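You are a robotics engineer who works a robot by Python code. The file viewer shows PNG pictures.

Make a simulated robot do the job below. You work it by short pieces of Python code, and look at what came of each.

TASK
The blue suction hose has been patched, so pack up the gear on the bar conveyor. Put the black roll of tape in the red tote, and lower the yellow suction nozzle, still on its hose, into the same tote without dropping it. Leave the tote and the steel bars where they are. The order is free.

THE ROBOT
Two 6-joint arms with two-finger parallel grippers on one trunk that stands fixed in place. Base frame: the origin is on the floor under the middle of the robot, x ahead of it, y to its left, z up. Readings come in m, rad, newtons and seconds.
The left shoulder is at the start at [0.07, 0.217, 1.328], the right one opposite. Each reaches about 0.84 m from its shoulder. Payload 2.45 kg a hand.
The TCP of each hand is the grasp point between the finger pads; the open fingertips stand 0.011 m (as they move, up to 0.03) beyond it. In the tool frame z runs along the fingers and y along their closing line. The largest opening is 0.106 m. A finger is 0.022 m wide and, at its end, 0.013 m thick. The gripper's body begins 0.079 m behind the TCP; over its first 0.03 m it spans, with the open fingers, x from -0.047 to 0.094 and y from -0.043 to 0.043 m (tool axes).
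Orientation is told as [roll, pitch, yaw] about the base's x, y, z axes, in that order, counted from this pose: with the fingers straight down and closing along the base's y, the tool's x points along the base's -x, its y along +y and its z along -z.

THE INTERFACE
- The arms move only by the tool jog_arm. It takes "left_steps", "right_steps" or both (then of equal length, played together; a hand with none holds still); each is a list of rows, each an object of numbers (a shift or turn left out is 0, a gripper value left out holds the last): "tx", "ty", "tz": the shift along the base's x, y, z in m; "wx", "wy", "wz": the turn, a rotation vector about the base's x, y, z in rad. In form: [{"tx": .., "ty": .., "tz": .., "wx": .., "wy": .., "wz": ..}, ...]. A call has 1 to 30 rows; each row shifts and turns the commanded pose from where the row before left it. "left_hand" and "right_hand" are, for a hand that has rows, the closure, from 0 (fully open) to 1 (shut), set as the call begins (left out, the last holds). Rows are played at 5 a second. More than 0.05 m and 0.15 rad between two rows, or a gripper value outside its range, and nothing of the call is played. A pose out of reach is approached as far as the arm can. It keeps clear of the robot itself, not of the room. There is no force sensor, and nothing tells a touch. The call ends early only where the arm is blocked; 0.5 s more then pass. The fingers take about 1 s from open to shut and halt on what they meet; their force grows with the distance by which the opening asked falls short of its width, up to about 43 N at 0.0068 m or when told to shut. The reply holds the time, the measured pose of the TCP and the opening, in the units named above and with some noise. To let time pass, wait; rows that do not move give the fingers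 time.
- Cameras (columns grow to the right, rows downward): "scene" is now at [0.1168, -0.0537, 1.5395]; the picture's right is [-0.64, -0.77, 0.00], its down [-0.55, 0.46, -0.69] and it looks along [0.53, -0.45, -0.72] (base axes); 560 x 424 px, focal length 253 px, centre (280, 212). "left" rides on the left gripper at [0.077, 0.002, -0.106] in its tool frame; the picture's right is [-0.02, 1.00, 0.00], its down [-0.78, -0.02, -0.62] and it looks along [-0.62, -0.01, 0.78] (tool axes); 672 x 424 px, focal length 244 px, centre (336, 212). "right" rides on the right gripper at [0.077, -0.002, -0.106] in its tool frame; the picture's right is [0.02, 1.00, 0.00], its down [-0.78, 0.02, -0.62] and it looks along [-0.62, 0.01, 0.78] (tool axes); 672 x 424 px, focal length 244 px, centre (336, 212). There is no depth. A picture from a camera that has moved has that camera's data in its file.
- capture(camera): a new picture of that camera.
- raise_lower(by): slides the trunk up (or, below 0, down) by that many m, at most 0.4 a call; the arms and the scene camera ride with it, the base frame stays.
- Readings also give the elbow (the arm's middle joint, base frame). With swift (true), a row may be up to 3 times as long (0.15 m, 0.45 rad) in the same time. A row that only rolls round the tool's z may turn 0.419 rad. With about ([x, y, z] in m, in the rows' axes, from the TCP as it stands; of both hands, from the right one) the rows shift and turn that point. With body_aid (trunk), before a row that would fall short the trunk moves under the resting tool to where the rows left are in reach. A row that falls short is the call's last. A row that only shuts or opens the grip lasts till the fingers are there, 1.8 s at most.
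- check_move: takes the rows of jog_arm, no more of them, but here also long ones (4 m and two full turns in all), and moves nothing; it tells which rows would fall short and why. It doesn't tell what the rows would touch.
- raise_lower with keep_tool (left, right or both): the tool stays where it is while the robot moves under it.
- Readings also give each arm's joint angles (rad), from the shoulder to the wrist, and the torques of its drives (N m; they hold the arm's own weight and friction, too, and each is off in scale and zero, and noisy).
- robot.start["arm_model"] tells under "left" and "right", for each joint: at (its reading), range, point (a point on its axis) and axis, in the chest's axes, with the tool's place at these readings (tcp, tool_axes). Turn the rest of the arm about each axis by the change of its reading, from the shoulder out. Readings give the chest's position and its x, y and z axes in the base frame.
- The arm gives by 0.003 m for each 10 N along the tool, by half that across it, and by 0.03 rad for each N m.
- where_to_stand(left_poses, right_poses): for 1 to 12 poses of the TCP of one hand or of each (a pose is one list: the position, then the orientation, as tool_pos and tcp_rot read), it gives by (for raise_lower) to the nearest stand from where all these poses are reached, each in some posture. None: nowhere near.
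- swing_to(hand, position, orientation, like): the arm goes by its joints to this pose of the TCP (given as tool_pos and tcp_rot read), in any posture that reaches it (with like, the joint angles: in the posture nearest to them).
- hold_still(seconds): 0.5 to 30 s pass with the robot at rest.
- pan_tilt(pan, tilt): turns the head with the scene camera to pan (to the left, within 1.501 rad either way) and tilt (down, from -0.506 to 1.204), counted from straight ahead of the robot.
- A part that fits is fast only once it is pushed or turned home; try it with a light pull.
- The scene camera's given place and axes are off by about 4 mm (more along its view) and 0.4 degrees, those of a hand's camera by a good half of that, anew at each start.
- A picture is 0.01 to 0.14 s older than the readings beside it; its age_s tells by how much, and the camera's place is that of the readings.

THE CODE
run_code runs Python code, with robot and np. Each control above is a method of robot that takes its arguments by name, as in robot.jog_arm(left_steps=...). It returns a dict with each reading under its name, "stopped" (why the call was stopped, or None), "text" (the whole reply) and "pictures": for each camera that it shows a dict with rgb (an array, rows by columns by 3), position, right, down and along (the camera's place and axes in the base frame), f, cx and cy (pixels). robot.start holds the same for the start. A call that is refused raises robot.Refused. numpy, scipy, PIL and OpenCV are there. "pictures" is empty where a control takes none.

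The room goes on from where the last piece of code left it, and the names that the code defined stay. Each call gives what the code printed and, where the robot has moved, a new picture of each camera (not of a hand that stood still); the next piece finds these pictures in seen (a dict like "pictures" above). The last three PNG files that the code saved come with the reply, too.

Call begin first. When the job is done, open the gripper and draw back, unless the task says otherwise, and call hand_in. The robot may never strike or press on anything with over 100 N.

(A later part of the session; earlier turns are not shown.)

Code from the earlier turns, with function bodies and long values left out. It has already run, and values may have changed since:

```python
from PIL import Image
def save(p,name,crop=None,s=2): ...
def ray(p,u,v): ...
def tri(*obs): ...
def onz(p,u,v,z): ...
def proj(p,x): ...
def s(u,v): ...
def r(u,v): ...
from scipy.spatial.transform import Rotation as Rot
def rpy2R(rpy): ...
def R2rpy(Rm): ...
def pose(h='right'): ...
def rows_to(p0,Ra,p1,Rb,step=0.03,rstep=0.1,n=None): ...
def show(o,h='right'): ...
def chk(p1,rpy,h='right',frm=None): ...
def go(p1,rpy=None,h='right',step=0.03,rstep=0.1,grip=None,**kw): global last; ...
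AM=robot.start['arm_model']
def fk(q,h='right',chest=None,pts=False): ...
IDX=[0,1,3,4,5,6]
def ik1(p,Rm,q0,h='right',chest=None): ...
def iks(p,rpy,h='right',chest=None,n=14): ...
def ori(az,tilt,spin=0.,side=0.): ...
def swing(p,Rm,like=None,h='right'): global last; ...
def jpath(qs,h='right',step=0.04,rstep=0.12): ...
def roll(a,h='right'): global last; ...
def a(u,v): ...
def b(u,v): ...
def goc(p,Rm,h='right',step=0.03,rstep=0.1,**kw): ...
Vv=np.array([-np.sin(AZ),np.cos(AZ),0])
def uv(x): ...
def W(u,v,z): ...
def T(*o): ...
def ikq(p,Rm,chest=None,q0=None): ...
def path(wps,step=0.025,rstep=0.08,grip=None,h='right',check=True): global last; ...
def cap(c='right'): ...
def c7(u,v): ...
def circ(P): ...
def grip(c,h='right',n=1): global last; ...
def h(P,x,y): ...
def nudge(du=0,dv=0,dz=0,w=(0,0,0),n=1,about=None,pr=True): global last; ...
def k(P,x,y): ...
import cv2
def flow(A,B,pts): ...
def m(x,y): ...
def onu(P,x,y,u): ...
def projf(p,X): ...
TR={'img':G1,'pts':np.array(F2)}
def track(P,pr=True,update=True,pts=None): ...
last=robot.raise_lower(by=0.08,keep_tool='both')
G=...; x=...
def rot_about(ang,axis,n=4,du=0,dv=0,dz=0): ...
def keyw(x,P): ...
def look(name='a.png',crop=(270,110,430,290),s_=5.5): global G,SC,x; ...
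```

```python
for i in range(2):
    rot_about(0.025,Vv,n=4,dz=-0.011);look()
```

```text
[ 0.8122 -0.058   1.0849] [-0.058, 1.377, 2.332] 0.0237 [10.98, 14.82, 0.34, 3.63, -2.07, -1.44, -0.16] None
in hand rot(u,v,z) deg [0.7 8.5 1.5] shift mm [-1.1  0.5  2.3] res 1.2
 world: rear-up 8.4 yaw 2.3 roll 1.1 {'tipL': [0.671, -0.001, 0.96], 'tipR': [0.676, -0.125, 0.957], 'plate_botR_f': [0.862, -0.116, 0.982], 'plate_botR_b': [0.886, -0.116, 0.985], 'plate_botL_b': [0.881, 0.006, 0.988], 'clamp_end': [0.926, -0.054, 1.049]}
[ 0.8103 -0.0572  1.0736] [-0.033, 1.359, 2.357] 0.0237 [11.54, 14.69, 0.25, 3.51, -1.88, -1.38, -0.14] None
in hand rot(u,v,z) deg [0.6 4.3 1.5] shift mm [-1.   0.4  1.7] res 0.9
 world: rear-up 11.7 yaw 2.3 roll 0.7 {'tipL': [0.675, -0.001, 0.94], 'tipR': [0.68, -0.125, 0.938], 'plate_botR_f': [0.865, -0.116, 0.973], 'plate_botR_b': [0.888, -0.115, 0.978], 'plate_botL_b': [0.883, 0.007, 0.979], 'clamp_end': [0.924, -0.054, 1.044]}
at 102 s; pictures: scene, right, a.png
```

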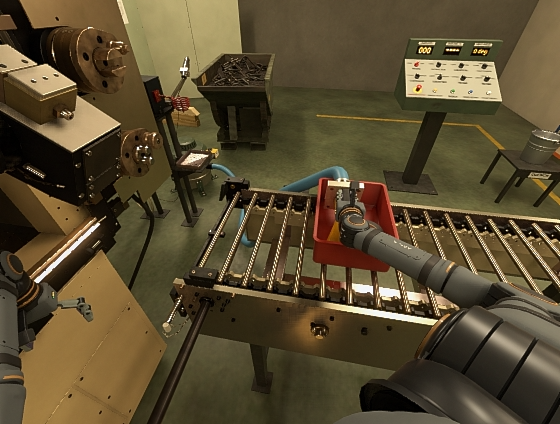

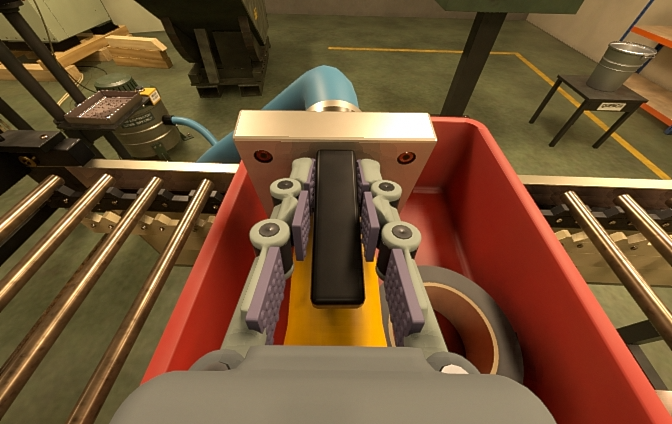

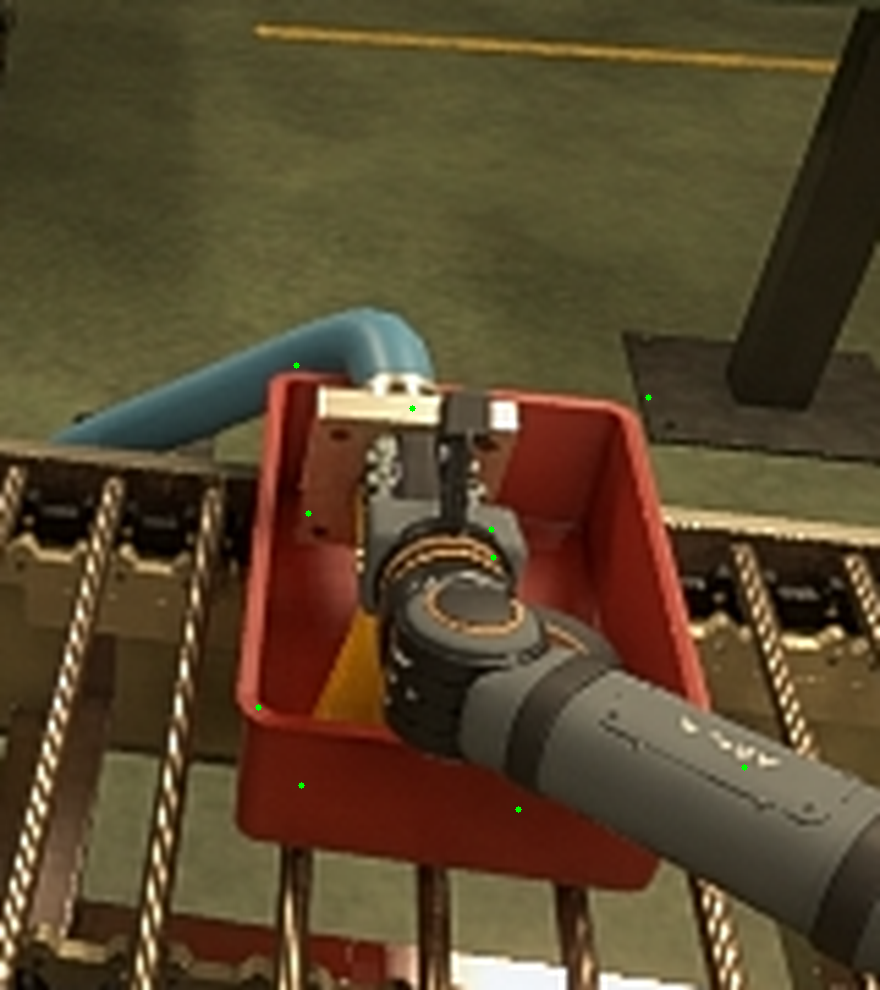

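```python
SCref=SC
def totechk():
    pts=[(270+x_/5.5,110+y_/5.5) for x_,y_ in [(243,712),(278,378),(245,830),(630,404)]]
    print(' tote px shift',flow(SCref,SC,pts).tolist(), 'bg',flow(SCref,SC,[(319,330),(250,196)]).tolist())
for i in range(2):
    rot_about(0.025,Vv,n=4,dz=-0.008,du=-0.007);look();totechk()
```

```text
[ 0.8079 -0.0573  1.0701] [-0.019, 1.332, 2.378] 0.0237 [5.62, 10.97, 0.32, 2.54, -0.71, -1.55, -0.04] None
in hand rot(u,v,z) deg [0.6 1.  1.4] shift mm [-0.8  0.4  1.1] res 0.5
 world: rear-up 13.6 yaw 2.6 roll 0.5 {'tipL': [0.678, -0.002, 0.929], 'tipR': [0.684, -0.126, 0.928], 'plate_botR_f': [0.867, -0.117, 0.969], 'plate_botR_b': [0.89, -0.116, 0.974], 'plate_botL_b': [0.884, 0.006, 0.976], 'clamp_end': [0.924, -0.054, 1.041]}
 tote px shift [[0.07000000029802322, 0.14000000059604645], [0.019999999552965164, -0.07999999821186066], [0.03999999910593033, 0.2199999988079071], [0.18000000715255737, 0.009999999776482582]] bg [[-0.029999999329447746, 0.27000001072883606], [0.03999999910593033, -0.11999999731779099]]
[ 0.8049 -0.0562  1.068 ] [0.017, 1.33, 2.413] 0.0237 [-5.85, 1.64, 0.22, 1.29, 3.18, -1.42, 0.15] None
in hand rot(u,v,z) deg [0.5 0.3 1.5] shift mm [-0.7  0.4  0.8] res 0.5
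 world: rear-up 14.1 yaw 2.8 roll 0.0 {'tipL': [0.675, -0.002, 0.926], 'tipR': [0.681, -0.126, 0.926], 'plate_botR_f': [0.864, -0.116, 0.968], 'plate_botR_b': [0.887, -0.115, 0.974], 'plate_botL_b': [0.881, 0.007, 0.974], 'clamp_end': [0.92, -0.052, 1.041]}
 tote px shift [[0.10000000149011612, 0.1599999964237213], [-0.23000000417232513, -0.05999999865889549], [0.07000000029802322, 0.27000001072883606], [0.05000000074505806, 0.10999999940395355]] bg [[-0.09000000357627869, 0.1599999964237213], [0.029999999329447746, 0.09000000357627869]]
at 105 s; pictures: scene, right, a.png
```

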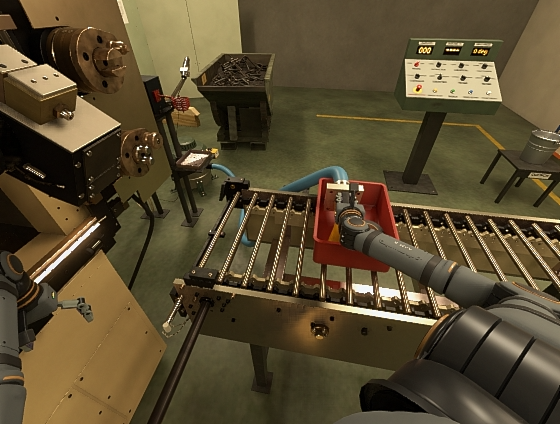

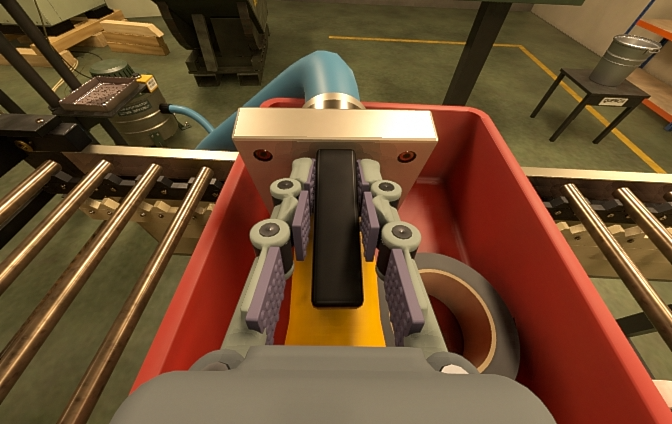

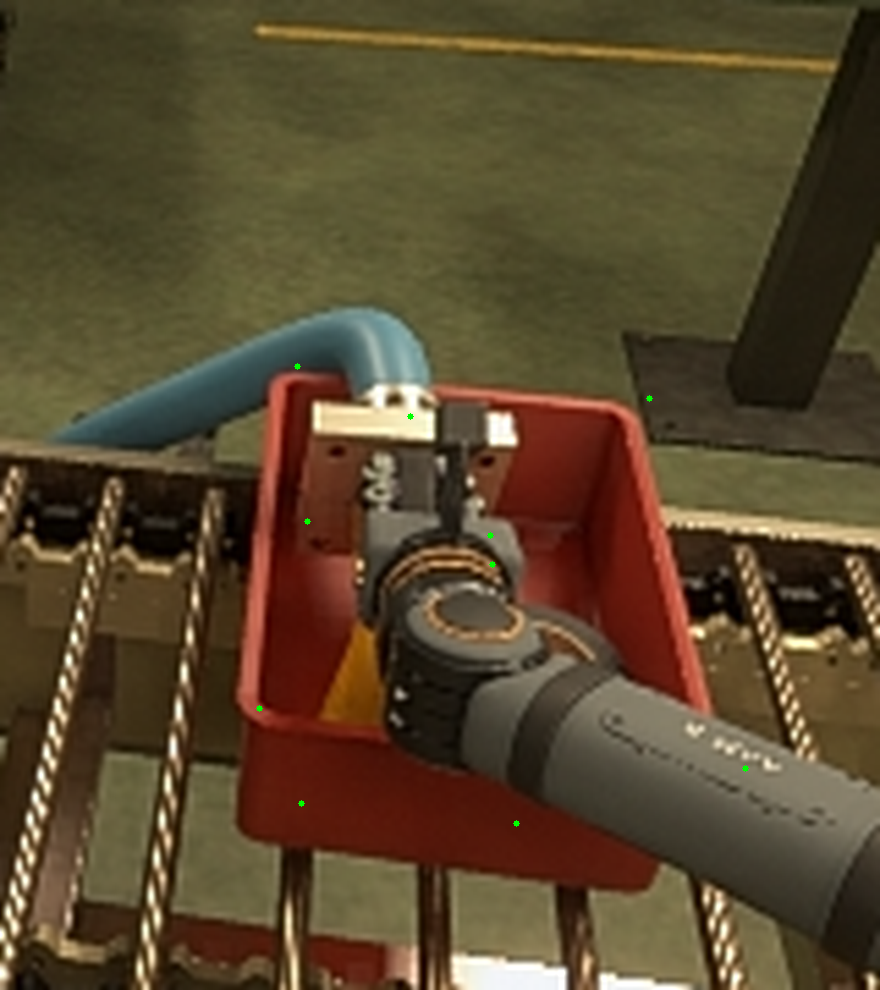

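```python
D=[([0.613,1.881,0,2.051,2.129,-1.974,0.496],[5.12,7.91,0.22,-3.37,-0.05,-0.08,0.05]),
([-0.264,2.487,0,2.004,1.417,-0.557,1.292],[12.19,6.12,0.36,-5.51,-0.48,0.08,0.0]),
([0.6,1.703,0,2.044,1.862,-1.923,0.476],[5.98,9.15,0.27,-2.58,-0.1,0.21,0.03]),
([0.583,1.403,0,2.033,1.433,-1.871,0.452],[9.25,8.67,0.12,-0.45,-0.41,0.37,0.01]),
([0.576,0.112,0,1.955,-0.323,-1.772,0.307],[14.54,0.67,0.31,5.85,-0.42,1.1,0.03]),
([0.583,0.119,0,1.953,-0.305,-1.784,-2.642],[15.41,1.32,0.3,5.93,-0.39,0.95,0.09]),
([0.77,0.099,0,1.484,-0.372,-1.522,-2.656],[18.0,0.74,0.17,7.79,-0.59,1.05,0.08]),
([0.953,0.241,0,1.052,-0.25,-1.251,-2.655],[19.93,2.84,0.33,8.56,-0.45,1.04,0.04]),
([0.562,0.775,0,1.166,0.846,-0.794,-2.506],[15.45,10.38,0.28,6.99,0.17,1.16,0.03]),
([0.85,0.812,0,1.082,0.253,-1.189,-2.775],[15.36,8.19,0.24,7.64,-0.51,1.15,0.08]),
([0.264,0.382,0,2.213,-0.093,-1.97,-2.435],[11.56,4.07,0.27,5.56,-0.55,0.63,0.08]),
([0.307,0.075,0,1.927,-0.192,-1.96,-2.478],[13.09,1.07,0.36,6.92,-0.29,0.42,0.07]),
([0.311,0.171,0,1.726,0.038,-1.887,-2.398],[13.06,2.1,0.25,7.48,-0.3,0.3,0.06]),
([0.312,0.944,0,1.194,0.801,-1.475,-2.676],[11.25,12.64,0.17,5.28,-0.16,0.25,0.04]),
([0.204,1.288,0,1.599,0.869,-1.354,-2.34],[10.04,13.92,0.25,2.67,-0.56,0.66,0.07]),
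([0.78,0.028,0,1.232,-0.641,-1.243,-2.423],[19.75,0.97,0.29,8.15,-0.91,1.04,0.08]),
([0.871,0.03,0,1.267,-0.618,-1.34,-2.501],[19.41,0.38,0.31,7.81,-0.83,1.12,0.08]),
([0.885,0.075,0,1.012,-0.679,-1.073,-2.344],[20.97,0.46,0.28,8.4,-0.93,0.93,0.06]),
([0.948,0.099,0,0.763,-0.735,-0.918,-2.215],[21.1,1.2,0.36,8.95,-0.87,0.8,0.05])]
def frames(q):
    m_=AM['right'];T_=np.eye(4);out=[]
    for i in IDX:
        a_=np.array(m_['axis'][i]);a_=a_/np.linalg.norm(a_);pt=np.array(m_['point'][i])
        ax=T_[:3,:3]@a_;pp=T_[:3,:3]@pt+T_[:3,3]
        Rm=Rot.from_rotvec(a_*(q[i]-m_['at'][i])).as_matrix();Ti=np.eye(4);Ti[:3,:3]=Rm;Ti[:3,3]=pt-Rm@pt;T_=T_@Ti
        out.append((ax,pp,T_[:3,:3].copy()))
    return out,T_[:3,:3]@np.array(m_['tcp'])+T_[:3,3]
def reg(q):
    fr,_=frames(q);Y=np.zeros((6,24));g=np.array([0,0,9.81])
    for j in range(6):
        Y[j,18+j]=1
        for l in range(j,6):
            for c in range(3): Y[j,3*l+c]=fr[j][0]@np.cross(fr[l][2][:,c],g)
    return Y
wt=np.array([1,1,1.5,5,5,10])
A_=np.vstack([reg(q)*wt[:,None] for q,t in D]);b_=np.concatenate([np.array(t)[IDX]*wt for q,t in D])
th=np.linalg.solve(A_.T@A_+1e-2*np.eye(24),A_.T@b_)
print('rms',((A_@th-b_).reshape(-1,6)/wt).std(0).round(2))
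def wrench(q=None,t=None):
    q=last['right_joint angles'] if q is None else q;t=last['right_joint torques'] if t is None else t
    fr,tcp=frames(q);J=np.array([np.r_[np.cross(a_,tcp-p_),a_] for a_,p_,_ in fr])
    r_=np.array(t)[IDX]-reg(q)@th
    w_=-np.linalg.solve(J.T@(J*(wt**2)[:,None])+np.diag([1e-3]*3+[0.05]*3),J.T@(r_*wt**2))
    return 'F on hand (u,v,z)',uv(w_[:3]).round(1),'M',uv(w_[3:]).round(2),'dtau',r_.round(1)
print('carry',wrench([0.951,0.105,0,0.827,-0.691,-0.965,-2.281],[31.68,3.07,0.38,16.07,-2.9,2.94,0.06]))
print('now',wrench())
nudge(dz=0.007,du=0.004,n=3);print(wrench());look()
```

```text
rms [0.35 0.36 0.18 0.06 0.07 0.02]
carry ('F on hand (u,v,z)', array([  0.8,   0.9, -14.6]), 'M', array([-0.07,  0.5 , -0.15]), 'dtau', array([10.6,  1.9,  7.2, -2. ,  2.1, -0. ]))
now ('F on hand (u,v,z)', array([22.6,  8.9, 16.8]), 'M', array([-0.15, -0.87, -0.4 ]), 'dtau', array([-14.5, -10.2,  -3.2,   4.3,  -1.3,   0.1]))
[ 0.8044 -0.0569  1.069 ] [-0.005, 1.322, 2.397] 0.0237 [4.85, 9.79, 0.23, 2.14, 0.11, -1.4, 0.09] None
('F on hand (u,v,z)', array([5.2, 5.2, 2.8]), 'M', array([ 0.05, -0.69,  0.21]), 'dtau', array([-3.8, -2.1, -2.2,  1.2, -1.3,  0. ]))
in hand rot(u,v,z) deg [0.5 0.4 1.4] shift mm [-0.6  0.4  1. ] res 0.6
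 world: rear-up 13.4 yaw 2.9 roll 0.3 {'tipL': [0.674, -0.002, 0.927], 'tipR': [0.681, -0.126, 0.927], 'plate_botR_f': [0.864, -0.116, 0.967], 'plate_botR_b': [0.888, -0.115, 0.973], 'plate_botL_b': [0.881, 0.007, 0.974], 'clamp_end': [0.921, -0.052, 1.04]}
at 106 s; pictures: scene, a.png
```

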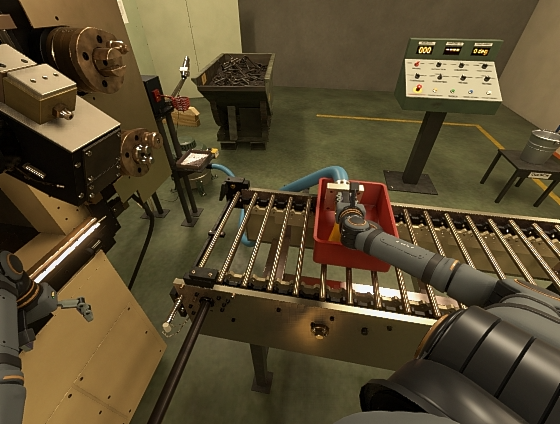

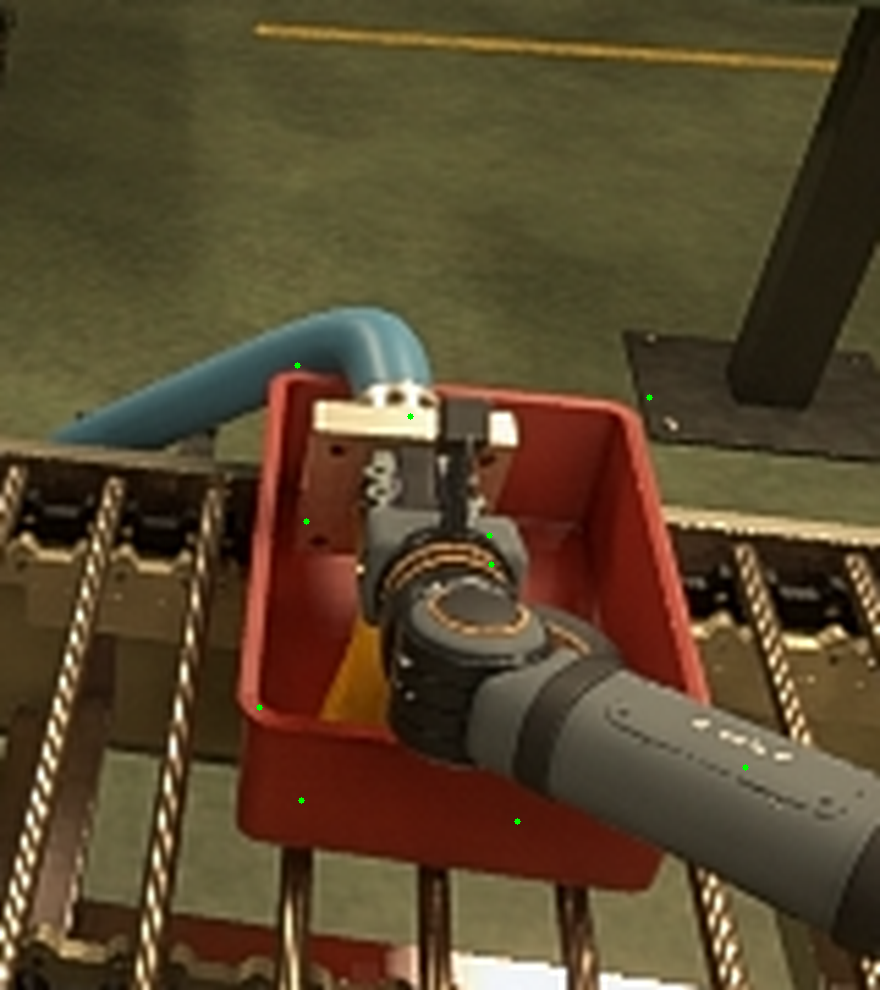

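```python
def st():
    global G,x
    print('   ',wrench());G=cap();x=track(G)
nudge(dz=0.006,du=0.001,n=3);st()
nudge(dz=0.004,du=-0.003,n=3);st()
look();totechk()
```

```text
[ 0.8053 -0.0577  1.0709] [-0.029, 1.304, 2.368] 0.0237 [10.61, 14.48, 0.33, 3.86, -1.93, -1.81, -0.03] None
    ('F on hand (u,v,z)', array([ 3.9,  4.5, -9.1]), 'M', array([ 0.31, -0.66,  0.7 ]), 'dtau', array([ 1.9,  2.5, -0.3, -0.8, -1.7, -0.1]))
in hand rot(u,v,z) deg [ 0.6 -0.6  1.5] shift mm [-0.5  0.5  0.8] res 0.5
 world: rear-up 13.4 yaw 2.7 roll 0.8 {'tipL': [0.675, -0.0, 0.931], 'tipR': [0.681, -0.124, 0.929], 'plate_botR_f': [0.865, -0.114, 0.97], 'plate_botR_b': [0.888, -0.113, 0.976], 'plate_botL_b': [0.882, 0.008, 0.977], 'clamp_end': [0.921, -0.052, 1.043]}
[ 0.8057 -0.0571  1.0716] [-0.032, 1.294, 2.367] 0.0237 [10.75, 14.55, 0.23, 4.23, -2.29, -2.1, -0.02] None
    ('F on hand (u,v,z)', array([  7.3,   4.5, -10.2]), 'M', array([ 0.36, -0.21,  0.95]), 'dtau', array([ 2.1,  2.6,  0.3, -1.2, -2. , -0.1]))
in hand rot(u,v,z) deg [ 0.6 -0.7  1.5] shift mm [-0.5  0.5  0.8] res 0.1
 world: rear-up 13.0 yaw 2.9 roll 0.8 {'tipL': [0.673, -0.002, 0.933], 'tipR': [0.68, -0.126, 0.931], 'plate_botR_f': [0.863, -0.115, 0.97], 'plate_botR_b': [0.887, -0.114, 0.976], 'plate_botL_b': [0.88, 0.008, 0.977], 'clamp_end': [0.921, -0.052, 1.043]}
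in hand rot(u,v,z) deg [ 0.6 -0.7  1.5] shift mm [-0.5  0.5  0.8] res 0.0
 world: rear-up 13.0 yaw 2.9 roll 0.8 {'tipL': [0.673, -0.002, 0.933], 'tipR': [0.68, -0.126, 0.931], 'plate_botR_f': [0.863, -0.115, 0.97], 'plate_botR_b': [0.887, -0.114, 0.976], 'plate_botL_b': [0.88, 0.008, 0.977], 'clamp_end': [0.921, -0.052, 1.043]}
 tote px shift [[0.18000000715255737, 0.3199999928474426], [0.11999999731779099, -0.4300000071525574], [0.10999999940395355, 0.4099999964237213], [0.41999998688697815, -0.12999999523162842]] bg [[-0.05000000074505806, 1.0], [-0.029999999329447746, -0.3700000047683716]]
at 107 s; pictures: scene, right, a.png
```

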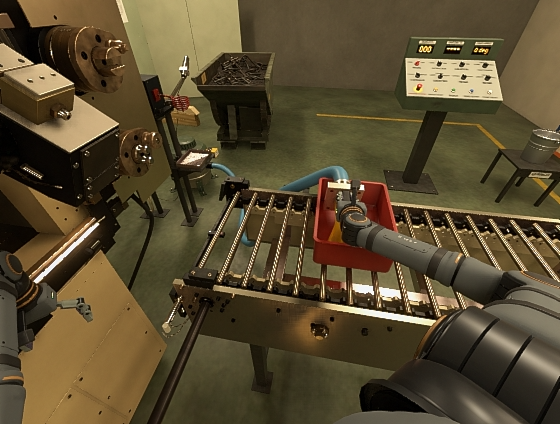

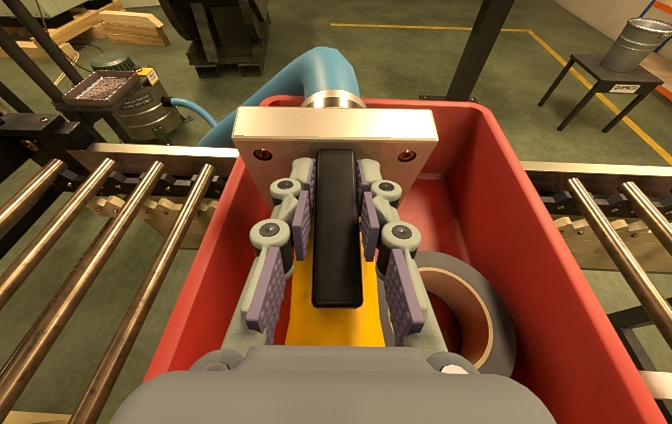

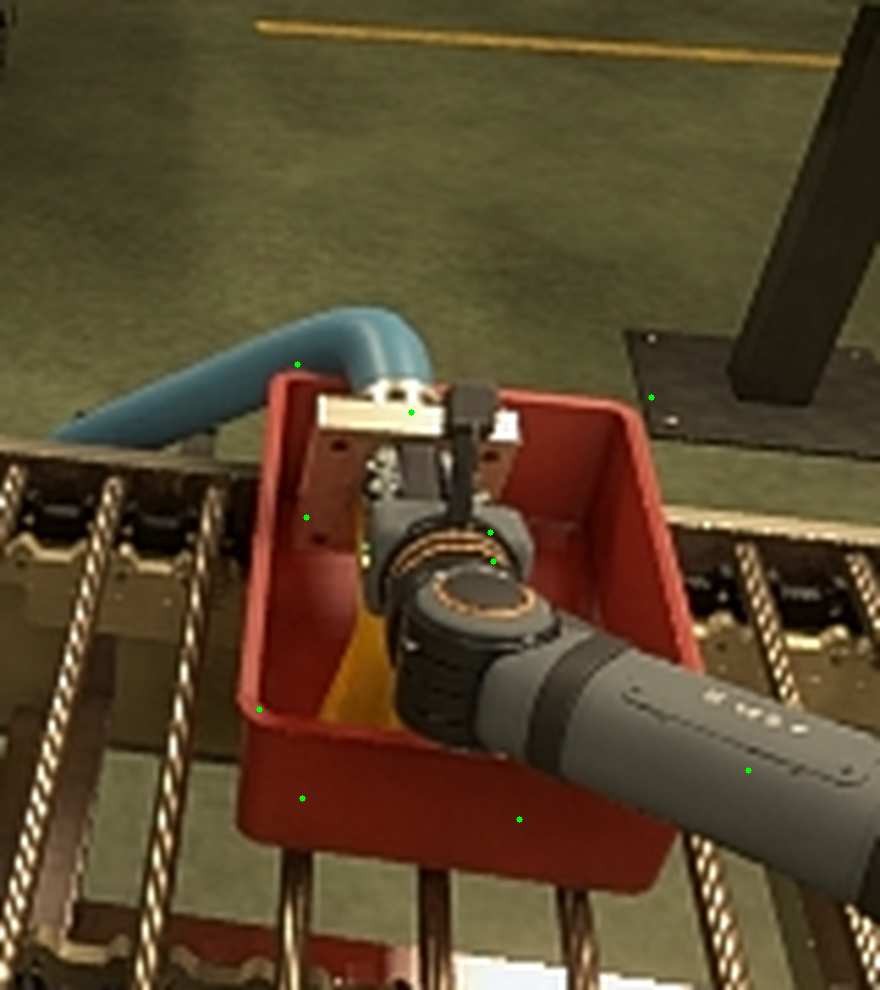

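```python
for i in range(4):
    nudge(du=-0.004,n=2);st()
    if wrench()[1][0]>16 or uv(keyw(x,G)['tipL'])[0]<0.661: break
look();totechk()
```

```text
[ 0.8004 -0.057   1.0734] [-0.032, 1.295, 2.369] 0.0237 [10.26, 13.79, 0.31, 3.83, -2.38, -2.14, -0.01] None
    ('F on hand (u,v,z)', array([ 6.7,  3.2, -7.6]), 'M', array([0.39, 0.43, 1.17]), 'dtau', array([ 1.7,  1.9,  0.1, -1.3, -2. , -0.1]))
in hand rot(u,v,z) deg [ 0.6 -1.   1.5] shift mm [-0.4  0.5  0.6] res 0.1
 world: rear-up 13.3 yaw 2.9 roll 0.8 {'tipL': [0.668, -0.001, 0.934], 'tipR': [0.675, -0.124, 0.932], 'plate_botR_f': [0.859, -0.114, 0.972], 'plate_botR_b': [0.882, -0.113, 0.978], 'plate_botL_b': [0.875, 0.009, 0.979], 'clamp_end': [0.915, -0.051, 1.045]}
[ 0.7949 -0.0559  1.0728] [-0.033, 1.297, 2.372] 0.0237 [10.88, 14.19, 0.23, 3.0, -2.36, -2.26, -0.02] None
    ('F on hand (u,v,z)', array([ 2.8,  3.3, -8.3]), 'M', array([0.42, 0.05, 1.21]), 'dtau', array([ 2.4,  2.4, -0.7, -1.2, -2.1, -0.1]))
in hand rot(u,v,z) deg [ 0.6 -0.5  1.5] shift mm [-0.5  0.5  0.9] res 1.1
 world: rear-up 12.9 yaw 3.0 roll 0.9 {'tipL': [0.663, 0.001, 0.934], 'tipR': [0.67, -0.122, 0.932], 'plate_botR_f': [0.854, -0.112, 0.971], 'plate_botR_b': [0.877, -0.11, 0.976], 'plate_botL_b': [0.87, 0.011, 0.978], 'clamp_end': [0.911, -0.049, 1.043]}
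[ 0.7921 -0.0565  1.0728] [-0.032, 1.294, 2.37] 0.0237 [9.61, 14.04, 0.33, 3.35, -2.33, -2.48, 0.07] None
    ('F on hand (u,v,z)', array([ 10.3,   9.2, -11.2]), 'M', array([ 0.05, -0.04,  0.18]), 'dtau', array([ 1.2,  2.4, -0.2, -1.2, -2.3, -0. ]))
in hand rot(u,v,z) deg [ 0.7 -0.7  1.5] shift mm [-0.5  0.5  0.9] res 0.8
 world: rear-up 12.9 yaw 3.1 roll 1.0 {'tipL': [0.659, -0.001, 0.933], 'tipR': [0.667, -0.124, 0.931], 'plate_botR_f': [0.85, -0.114, 0.97], 'plate_botR_b': [0.874, -0.112, 0.975], 'plate_botL_b': [0.866, 0.01, 0.978], 'clamp_end': [0.907, -0.05, 1.042]}
in hand rot(u,v,z) deg [ 0.7 -0.3  1.5] shift mm [-0.5  0.5  1.2] res 0.4
 world: rear-up 12.5 yaw 3.1 roll 0.9 {'tipL': [0.658, -0.001, 0.934], 'tipR': [0.666, -0.125, 0.932], 'plate_botR_f': [0.849, -0.114, 0.97], 'plate_botR_b': [0.873, -0.112, 0.975], 'plate_botL_b': [0.866, 0.009, 0.977], 'clamp_end': [0.907, -0.05, 1.042]}
 tote px shift [[1.159999966621399, 3.6600000858306885], [-0.46000000834465027, 1.309999942779541], [0.44999998807907104, 3.559999942779541], [0.4300000071525574, 1.1399999856948853]] bg [[-0.029999999329447746, 0.9300000071525574], [-0.009999999776482582, -0.3499999940395355]]
at 110 s; pictures: scene, right, a.png
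```

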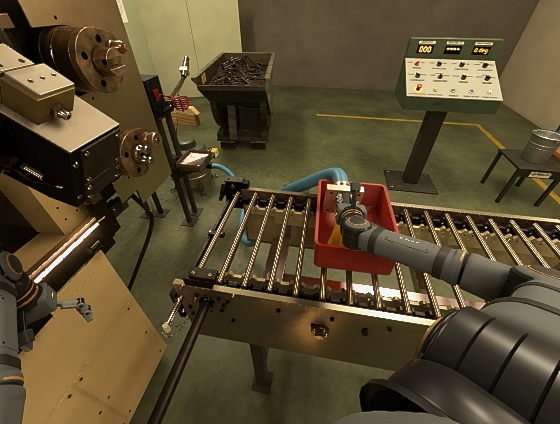

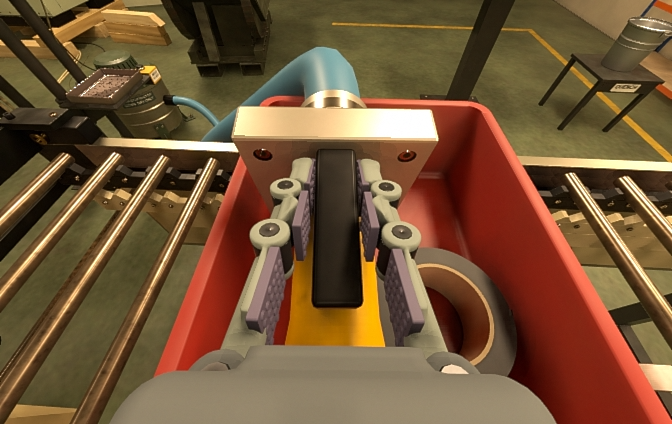

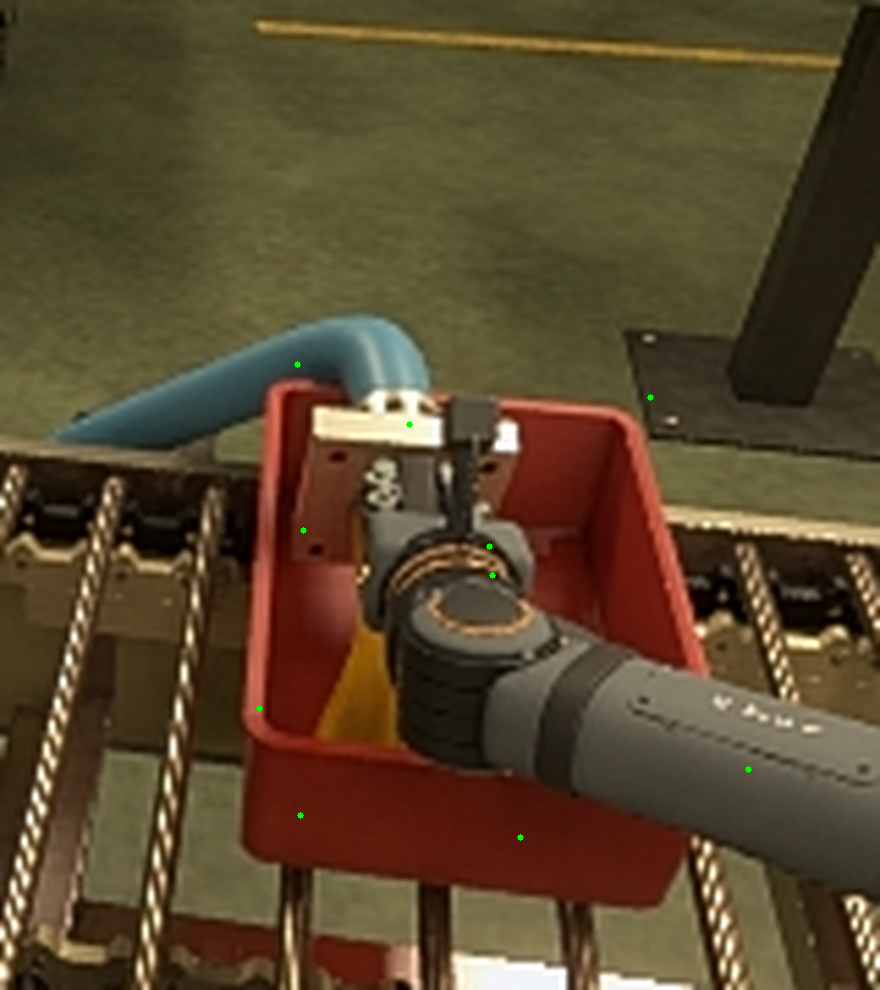

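```python
for i in range(3):
    nudge(du=0.005,n=2);st()
look();totechk()
```

```text
[ 0.7936 -0.0561  1.0729] [-0.034, 1.29, 2.369] 0.0237 [11.91, 14.66, 0.37, 2.05, -2.64, -2.15, -0.01] None
    ('F on hand (u,v,z)', array([-3.4,  1.2, -6.4]), 'M', array([0.48, 0.44, 1.48]), 'dtau', array([ 3.4,  2.9, -1.6, -1.5, -2. , -0.1]))
in hand rot(u,v,z) deg [ 0.8 -0.7  1.5] shift mm [-0.5  0.5  1. ] res 0.3
 world: rear-up 12.8 yaw 3.0 roll 1.0 {'tipL': [0.661, -0.001, 0.935], 'tipR': [0.668, -0.124, 0.933], 'plate_botR_f': [0.852, -0.114, 0.971], 'plate_botR_b': [0.875, -0.112, 0.977], 'plate_botL_b': [0.868, 0.009, 0.979], 'clamp_end': [0.909, -0.05, 1.044]}
[ 0.799  -0.0562  1.0738] [-0.029, 1.289, 2.371] 0.0237 [12.53, 15.05, 0.35, 2.43, -2.83, -1.98, -0.01] None
    ('F on hand (u,v,z)', array([-4.2, -0. , -6.4]), 'M', array([0.53, 0.59, 1.66]), 'dtau', array([ 3.9,  3.2, -1.3, -1.7, -1.8, -0.1]))
in hand rot(u,v,z) deg [ 0.6 -0.2  1.5] shift mm [-0.5  0.4  1.1] res 1.6
 world: rear-up 12.2 yaw 2.7 roll 0.9 {'tipL': [0.666, -0.001, 0.937], 'tipR': [0.672, -0.125, 0.935], 'plate_botR_f': [0.856, -0.115, 0.972], 'plate_botR_b': [0.88, -0.114, 0.977], 'plate_botL_b': [0.874, 0.008, 0.978], 'clamp_end': [0.915, -0.052, 1.043]}
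[ 0.8028 -0.0568  1.0752] [-0.028, 1.293, 2.37] 0.0237 [12.26, 15.04, 0.34, 2.29, -2.67, -1.69, -0.04] None
    ('F on hand (u,v,z)', array([-5.8,  0.2, -5.1]), 'M', array([0.49, 0.55, 1.39]), 'dtau', array([ 3.6,  3.1, -1.6, -1.6, -1.6, -0.1]))
in hand rot(u,v,z) deg [ 0.6 -0.4  1.4] shift mm [-0.5  0.4  0.8] res 1.8
 world: rear-up 12.6 yaw 2.6 roll 0.8 {'tipL': [0.67, -0.001, 0.935], 'tipR': [0.676, -0.125, 0.933], 'plate_botR_f': [0.86, -0.116, 0.972], 'plate_botR_b': [0.884, -0.114, 0.977], 'plate_botL_b': [0.878, 0.007, 0.978], 'clamp_end': [0.918, -0.053, 1.043]}
in hand rot(u,v,z) deg [ 0.6 -0.9  1.5] shift mm [-0.4  0.4  0.5] res 0.2
 world: rear-up 13.1 yaw 2.6 roll 0.8 {'tipL': [0.672, -0.001, 0.934], 'tipR': [0.678, -0.125, 0.932], 'plate_botR_f': [0.861, -0.116, 0.972], 'plate_botR_b': [0.884, -0.114, 0.977], 'plate_botL_b': [0.878, 0.007, 0.979], 'clamp_end': [0.918, -0.053, 1.044]}
 tote px shift [[1.100000023841858, 3.4800000190734863], [-0.4399999976158142, 1.4700000286102295], [0.4000000059604645, 3.5299999713897705], [0.18000000715255737, 1.350000023841858]] bg [[-0.05999999865889549, 0.2199999988079071], [0.029999999329447746, -0.10999999940395355]]
at 112 s; pictures: scene, right, a.png
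```

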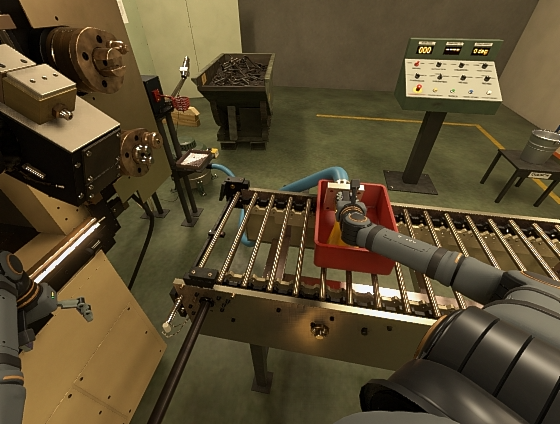

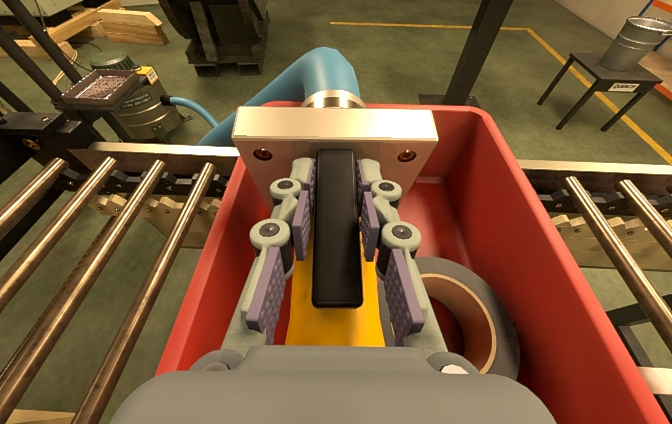

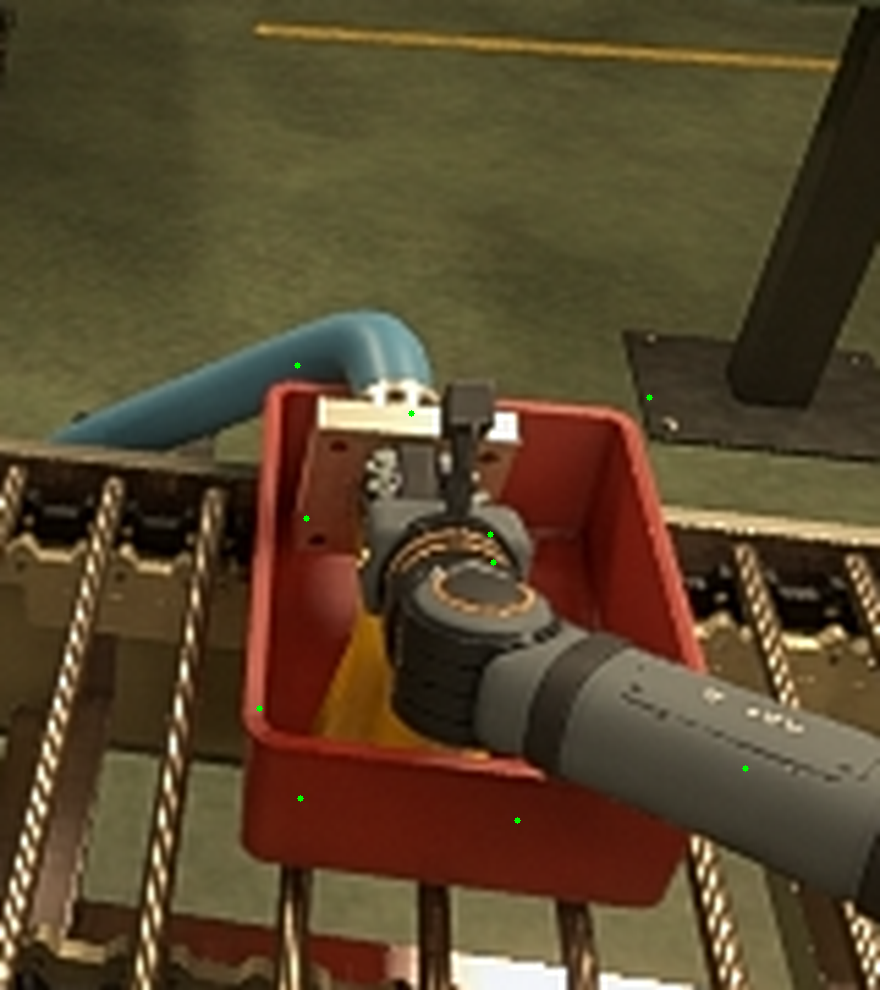

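```python
nudge(dz=0.014,n=4);st()
rot_about(-0.09,Vv,n=5,dz=0.008);st()
rot_about(-0.09,Vv,n=5,dz=0.007);st()
look();totechk();print(last['right_joint angles'])
```

```text
[ 0.8058 -0.0569  1.0837] [-0.033, 1.263, 2.364] 0.0237 [13.99, 17.45, 0.26, 2.96, -3.94, -1.9, 0.04] None
    ('F on hand (u,v,z)', array([  3. ,   6.5, -13.6]), 'M', array([0.1 , 0.94, 0.29]), 'dtau', array([ 5.1,  5.3, -0.3, -2.8, -1.8, -0. ]))
in hand rot(u,v,z) deg [ 1.  -0.7  1.4] shift mm [-0.5  0.4  0.4] res 3.6
 world: rear-up 11.4 yaw 2.4 roll 1.4 {'tipL': [0.672, 0.002, 0.948], 'tipR': [0.677, -0.122, 0.945], 'plate_botR_f': [0.862, -0.113, 0.98], 'plate_botR_b': [0.886, -0.112, 0.984], 'plate_botL_b': [0.88, 0.01, 0.987], 'clamp_end': [0.922, -0.051, 1.051]}
[ 0.8037 -0.0562  1.0907] [-0.034, 1.347, 2.365] 0.0237 [14.87, 17.26, 0.34, 3.73, -4.09, -2.59, -0.09] None
    ('F on hand (u,v,z)', array([  1.2,   2.3, -13.8]), 'M', array([0.46, 0.94, 1.48]), 'dtau', array([ 6.2,  5.3,  0.1, -3. , -2.4, -0.2]))
in hand rot(u,v,z) deg [1.  4.2 1.4] shift mm [-1.   0.4 -0.2] res 145.1
 world: rear-up 11.1 yaw 2.7 roll 1.1 {'tipL': [0.668, 0.001, 0.955], 'tipR': [0.675, -0.123, 0.952], 'plate_botR_f': [0.86, -0.114, 0.986], 'plate_botR_b': [0.883, -0.112, 0.99], 'plate_botL_b': [0.877, 0.01, 0.993], 'clamp_end': [0.919, -0.051, 1.056]}
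[ 0.8044 -0.0566  1.0975] [-0.073, 1.434, 2.33] 0.0237 [14.48, 16.77, 0.26, 4.22, -4.01, -3.08, -0.2] None
    ('F on hand (u,v,z)', array([  1.3,   2.1, -13. ]), 'M', array([0.45, 1.08, 1.7 ]), 'dtau', array([ 6. ,  5. ,  0.3, -2.9, -2.7, -0.3]))
in hand rot(u,v,z) deg [1.9 7.5 1.7] shift mm [-0.9  0.2 -2.1] res 107.1
 world: rear-up 13.0 yaw 3.4 roll 2.0 {'tipL': [0.673, -0.0, 0.957], 'tipR': [0.682, -0.124, 0.953], 'plate_botR_f': [0.865, -0.112, 0.992], 'plate_botR_b': [0.888, -0.11, 0.997], 'plate_botL_b': [0.88, 0.011, 1.002], 'clamp_end': [0.922, -0.049, 1.066]}
in hand rot(u,v,z) deg [1.9 6.9 1.7] shift mm [-0.8  0.2 -2.4] res 0.6
 world: rear-up 13.6 yaw 3.4 roll 1.9 {'tipL': [0.675, 0.0, 0.955], 'tipR': [0.683, -0.124, 0.951], 'plate_botR_f': [0.866, -0.112, 0.992], 'plate_botR_b': [0.89, -0.11, 0.998], 'plate_botL_b': [0.881, 0.011, 1.002], 'clamp_end': [0.922, -0.049, 1.066]}
 tote px shift [[1.159999966621399, 3.6700000762939453], [-0.4699999988079071, 1.190000057220459], [0.41999998688697815, 3.680000066757202], [0.4399999976158142, 1.149999976158142]] bg [[-0.05000000074505806, 1.0], [-0.03999999910593033, -0.38999998569488525]]
[-0.291, 1.103, 0.0, 1.766, -0.503, -0.906, -1.407]
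at 116 s; pictures: scene, right, a.png
```

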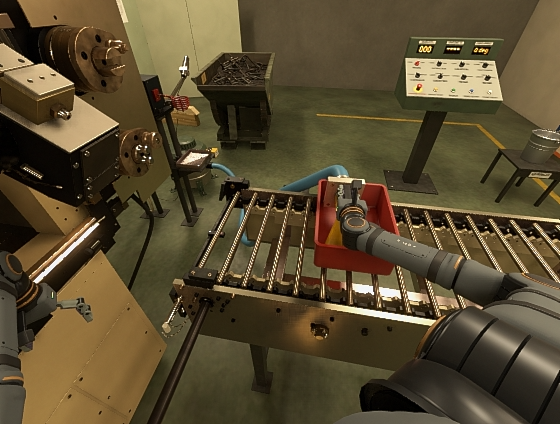

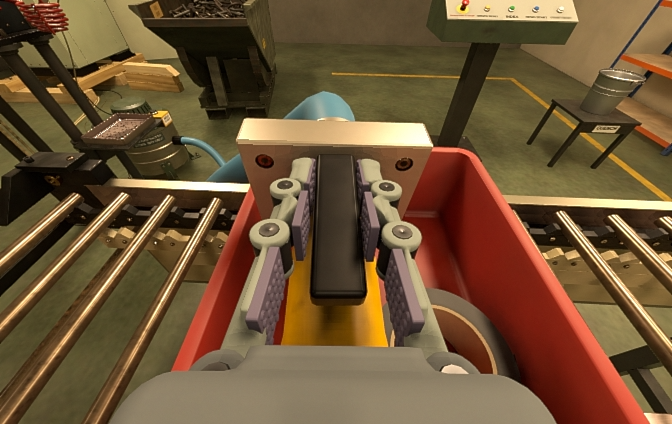

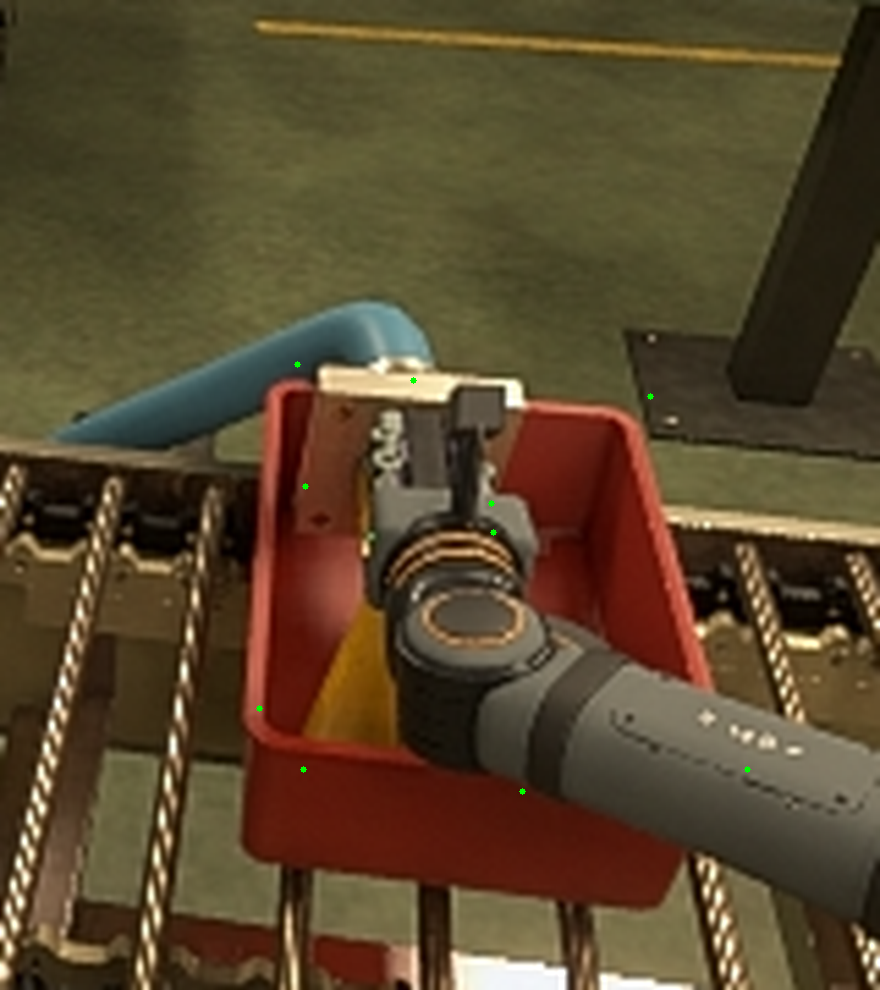

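```python
def overlay(name='b.png'):
    im=Image.fromarray(np.asarray(G['rgb']).astype(np.uint8)).crop((216,70,456,330)).resize((960,1040),Image.LANCZOS);A=np.array(im)
    for a_,b_ in TR['pts']: cv2.circle(A,(int((a_-216)*4),int((b_-70)*4)),3,(0,255,0),-1)
    Image.fromarray(A).save(name)
overlay()
```

```text
at 116 s; pictures: b.png
```

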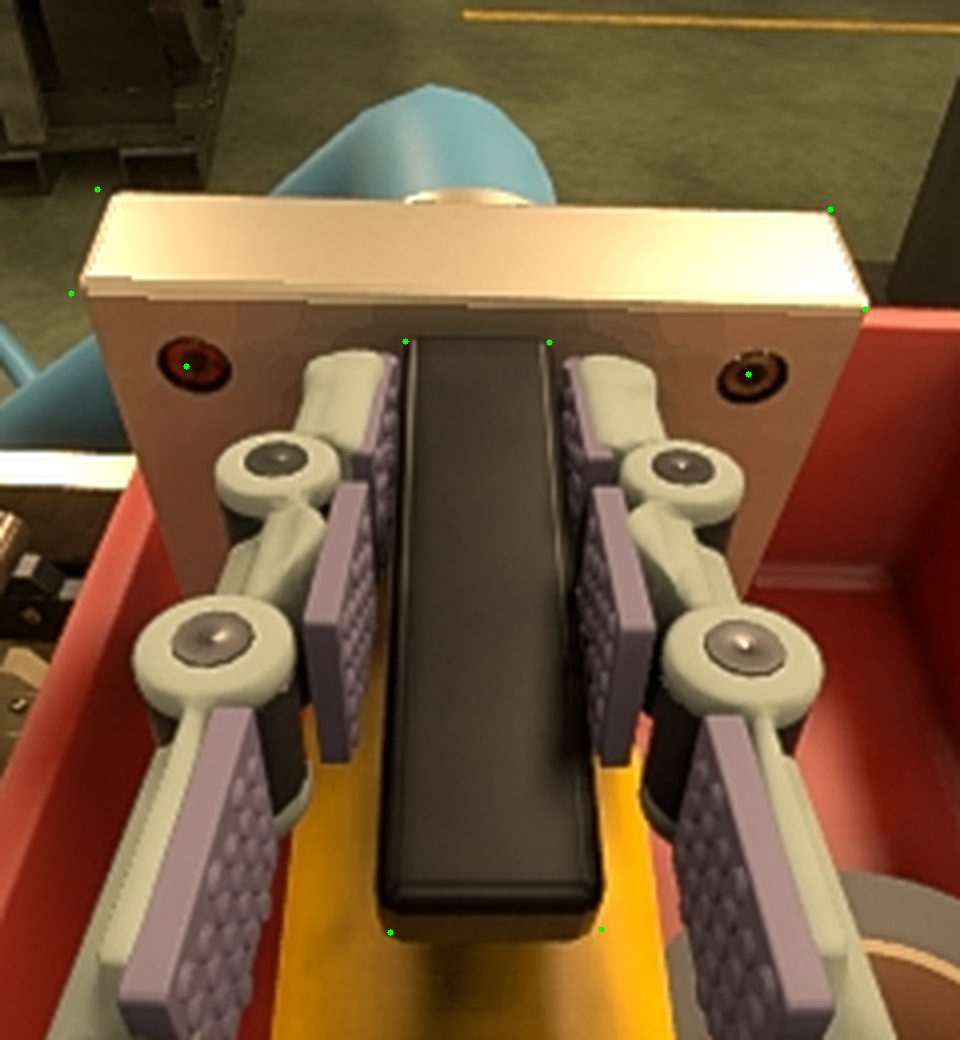

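```python
def seed(P,pts): return track(P,pts=np.array([(216+a_/4,70+b_/4) for a_,b_ in pts]))
x=seed(G,[(80,286),(868,307),(113,193),(831,214),(381,905),(601,905),(194,364),(752,376),(411,339),(551,340)])
overlay()
print('far rim',[uv(onz(G,a_,b_,1.028)) for a_,b_ in [(450,147),(450,152)]],'right rim',[uv(onz(G,a_,b_,1.028)) for a_,b_ in [(600,322),(587,322)]])
```

```text
in hand rot(u,v,z) deg [ 1.4 10.4  0.9] shift mm [ 0.3 -0.1 -1.7] res 0.8
 world: rear-up 10.0 yaw 2.6 roll 1.8 {'tipL': [0.668, 0.001, 0.965], 'tipR': [0.675, -0.123, 0.961], 'plate_botR_f': [0.86, -0.113, 0.991], 'plate_botR_b': [0.884, -0.112, 0.995], 'plate_botL_b': [0.878, 0.01, 0.999], 'clamp_end': [0.921, -0.051, 1.061]}
far rim [array([ 0.9806, -0.1923,  1.028 ]), array([ 0.9692, -0.189 ,  1.028 ])] right rim [array([ 0.7736, -0.2277,  1.028 ]), array([ 0.7733, -0.2193,  1.028 ])]
at 116 s; pictures: b.png
```

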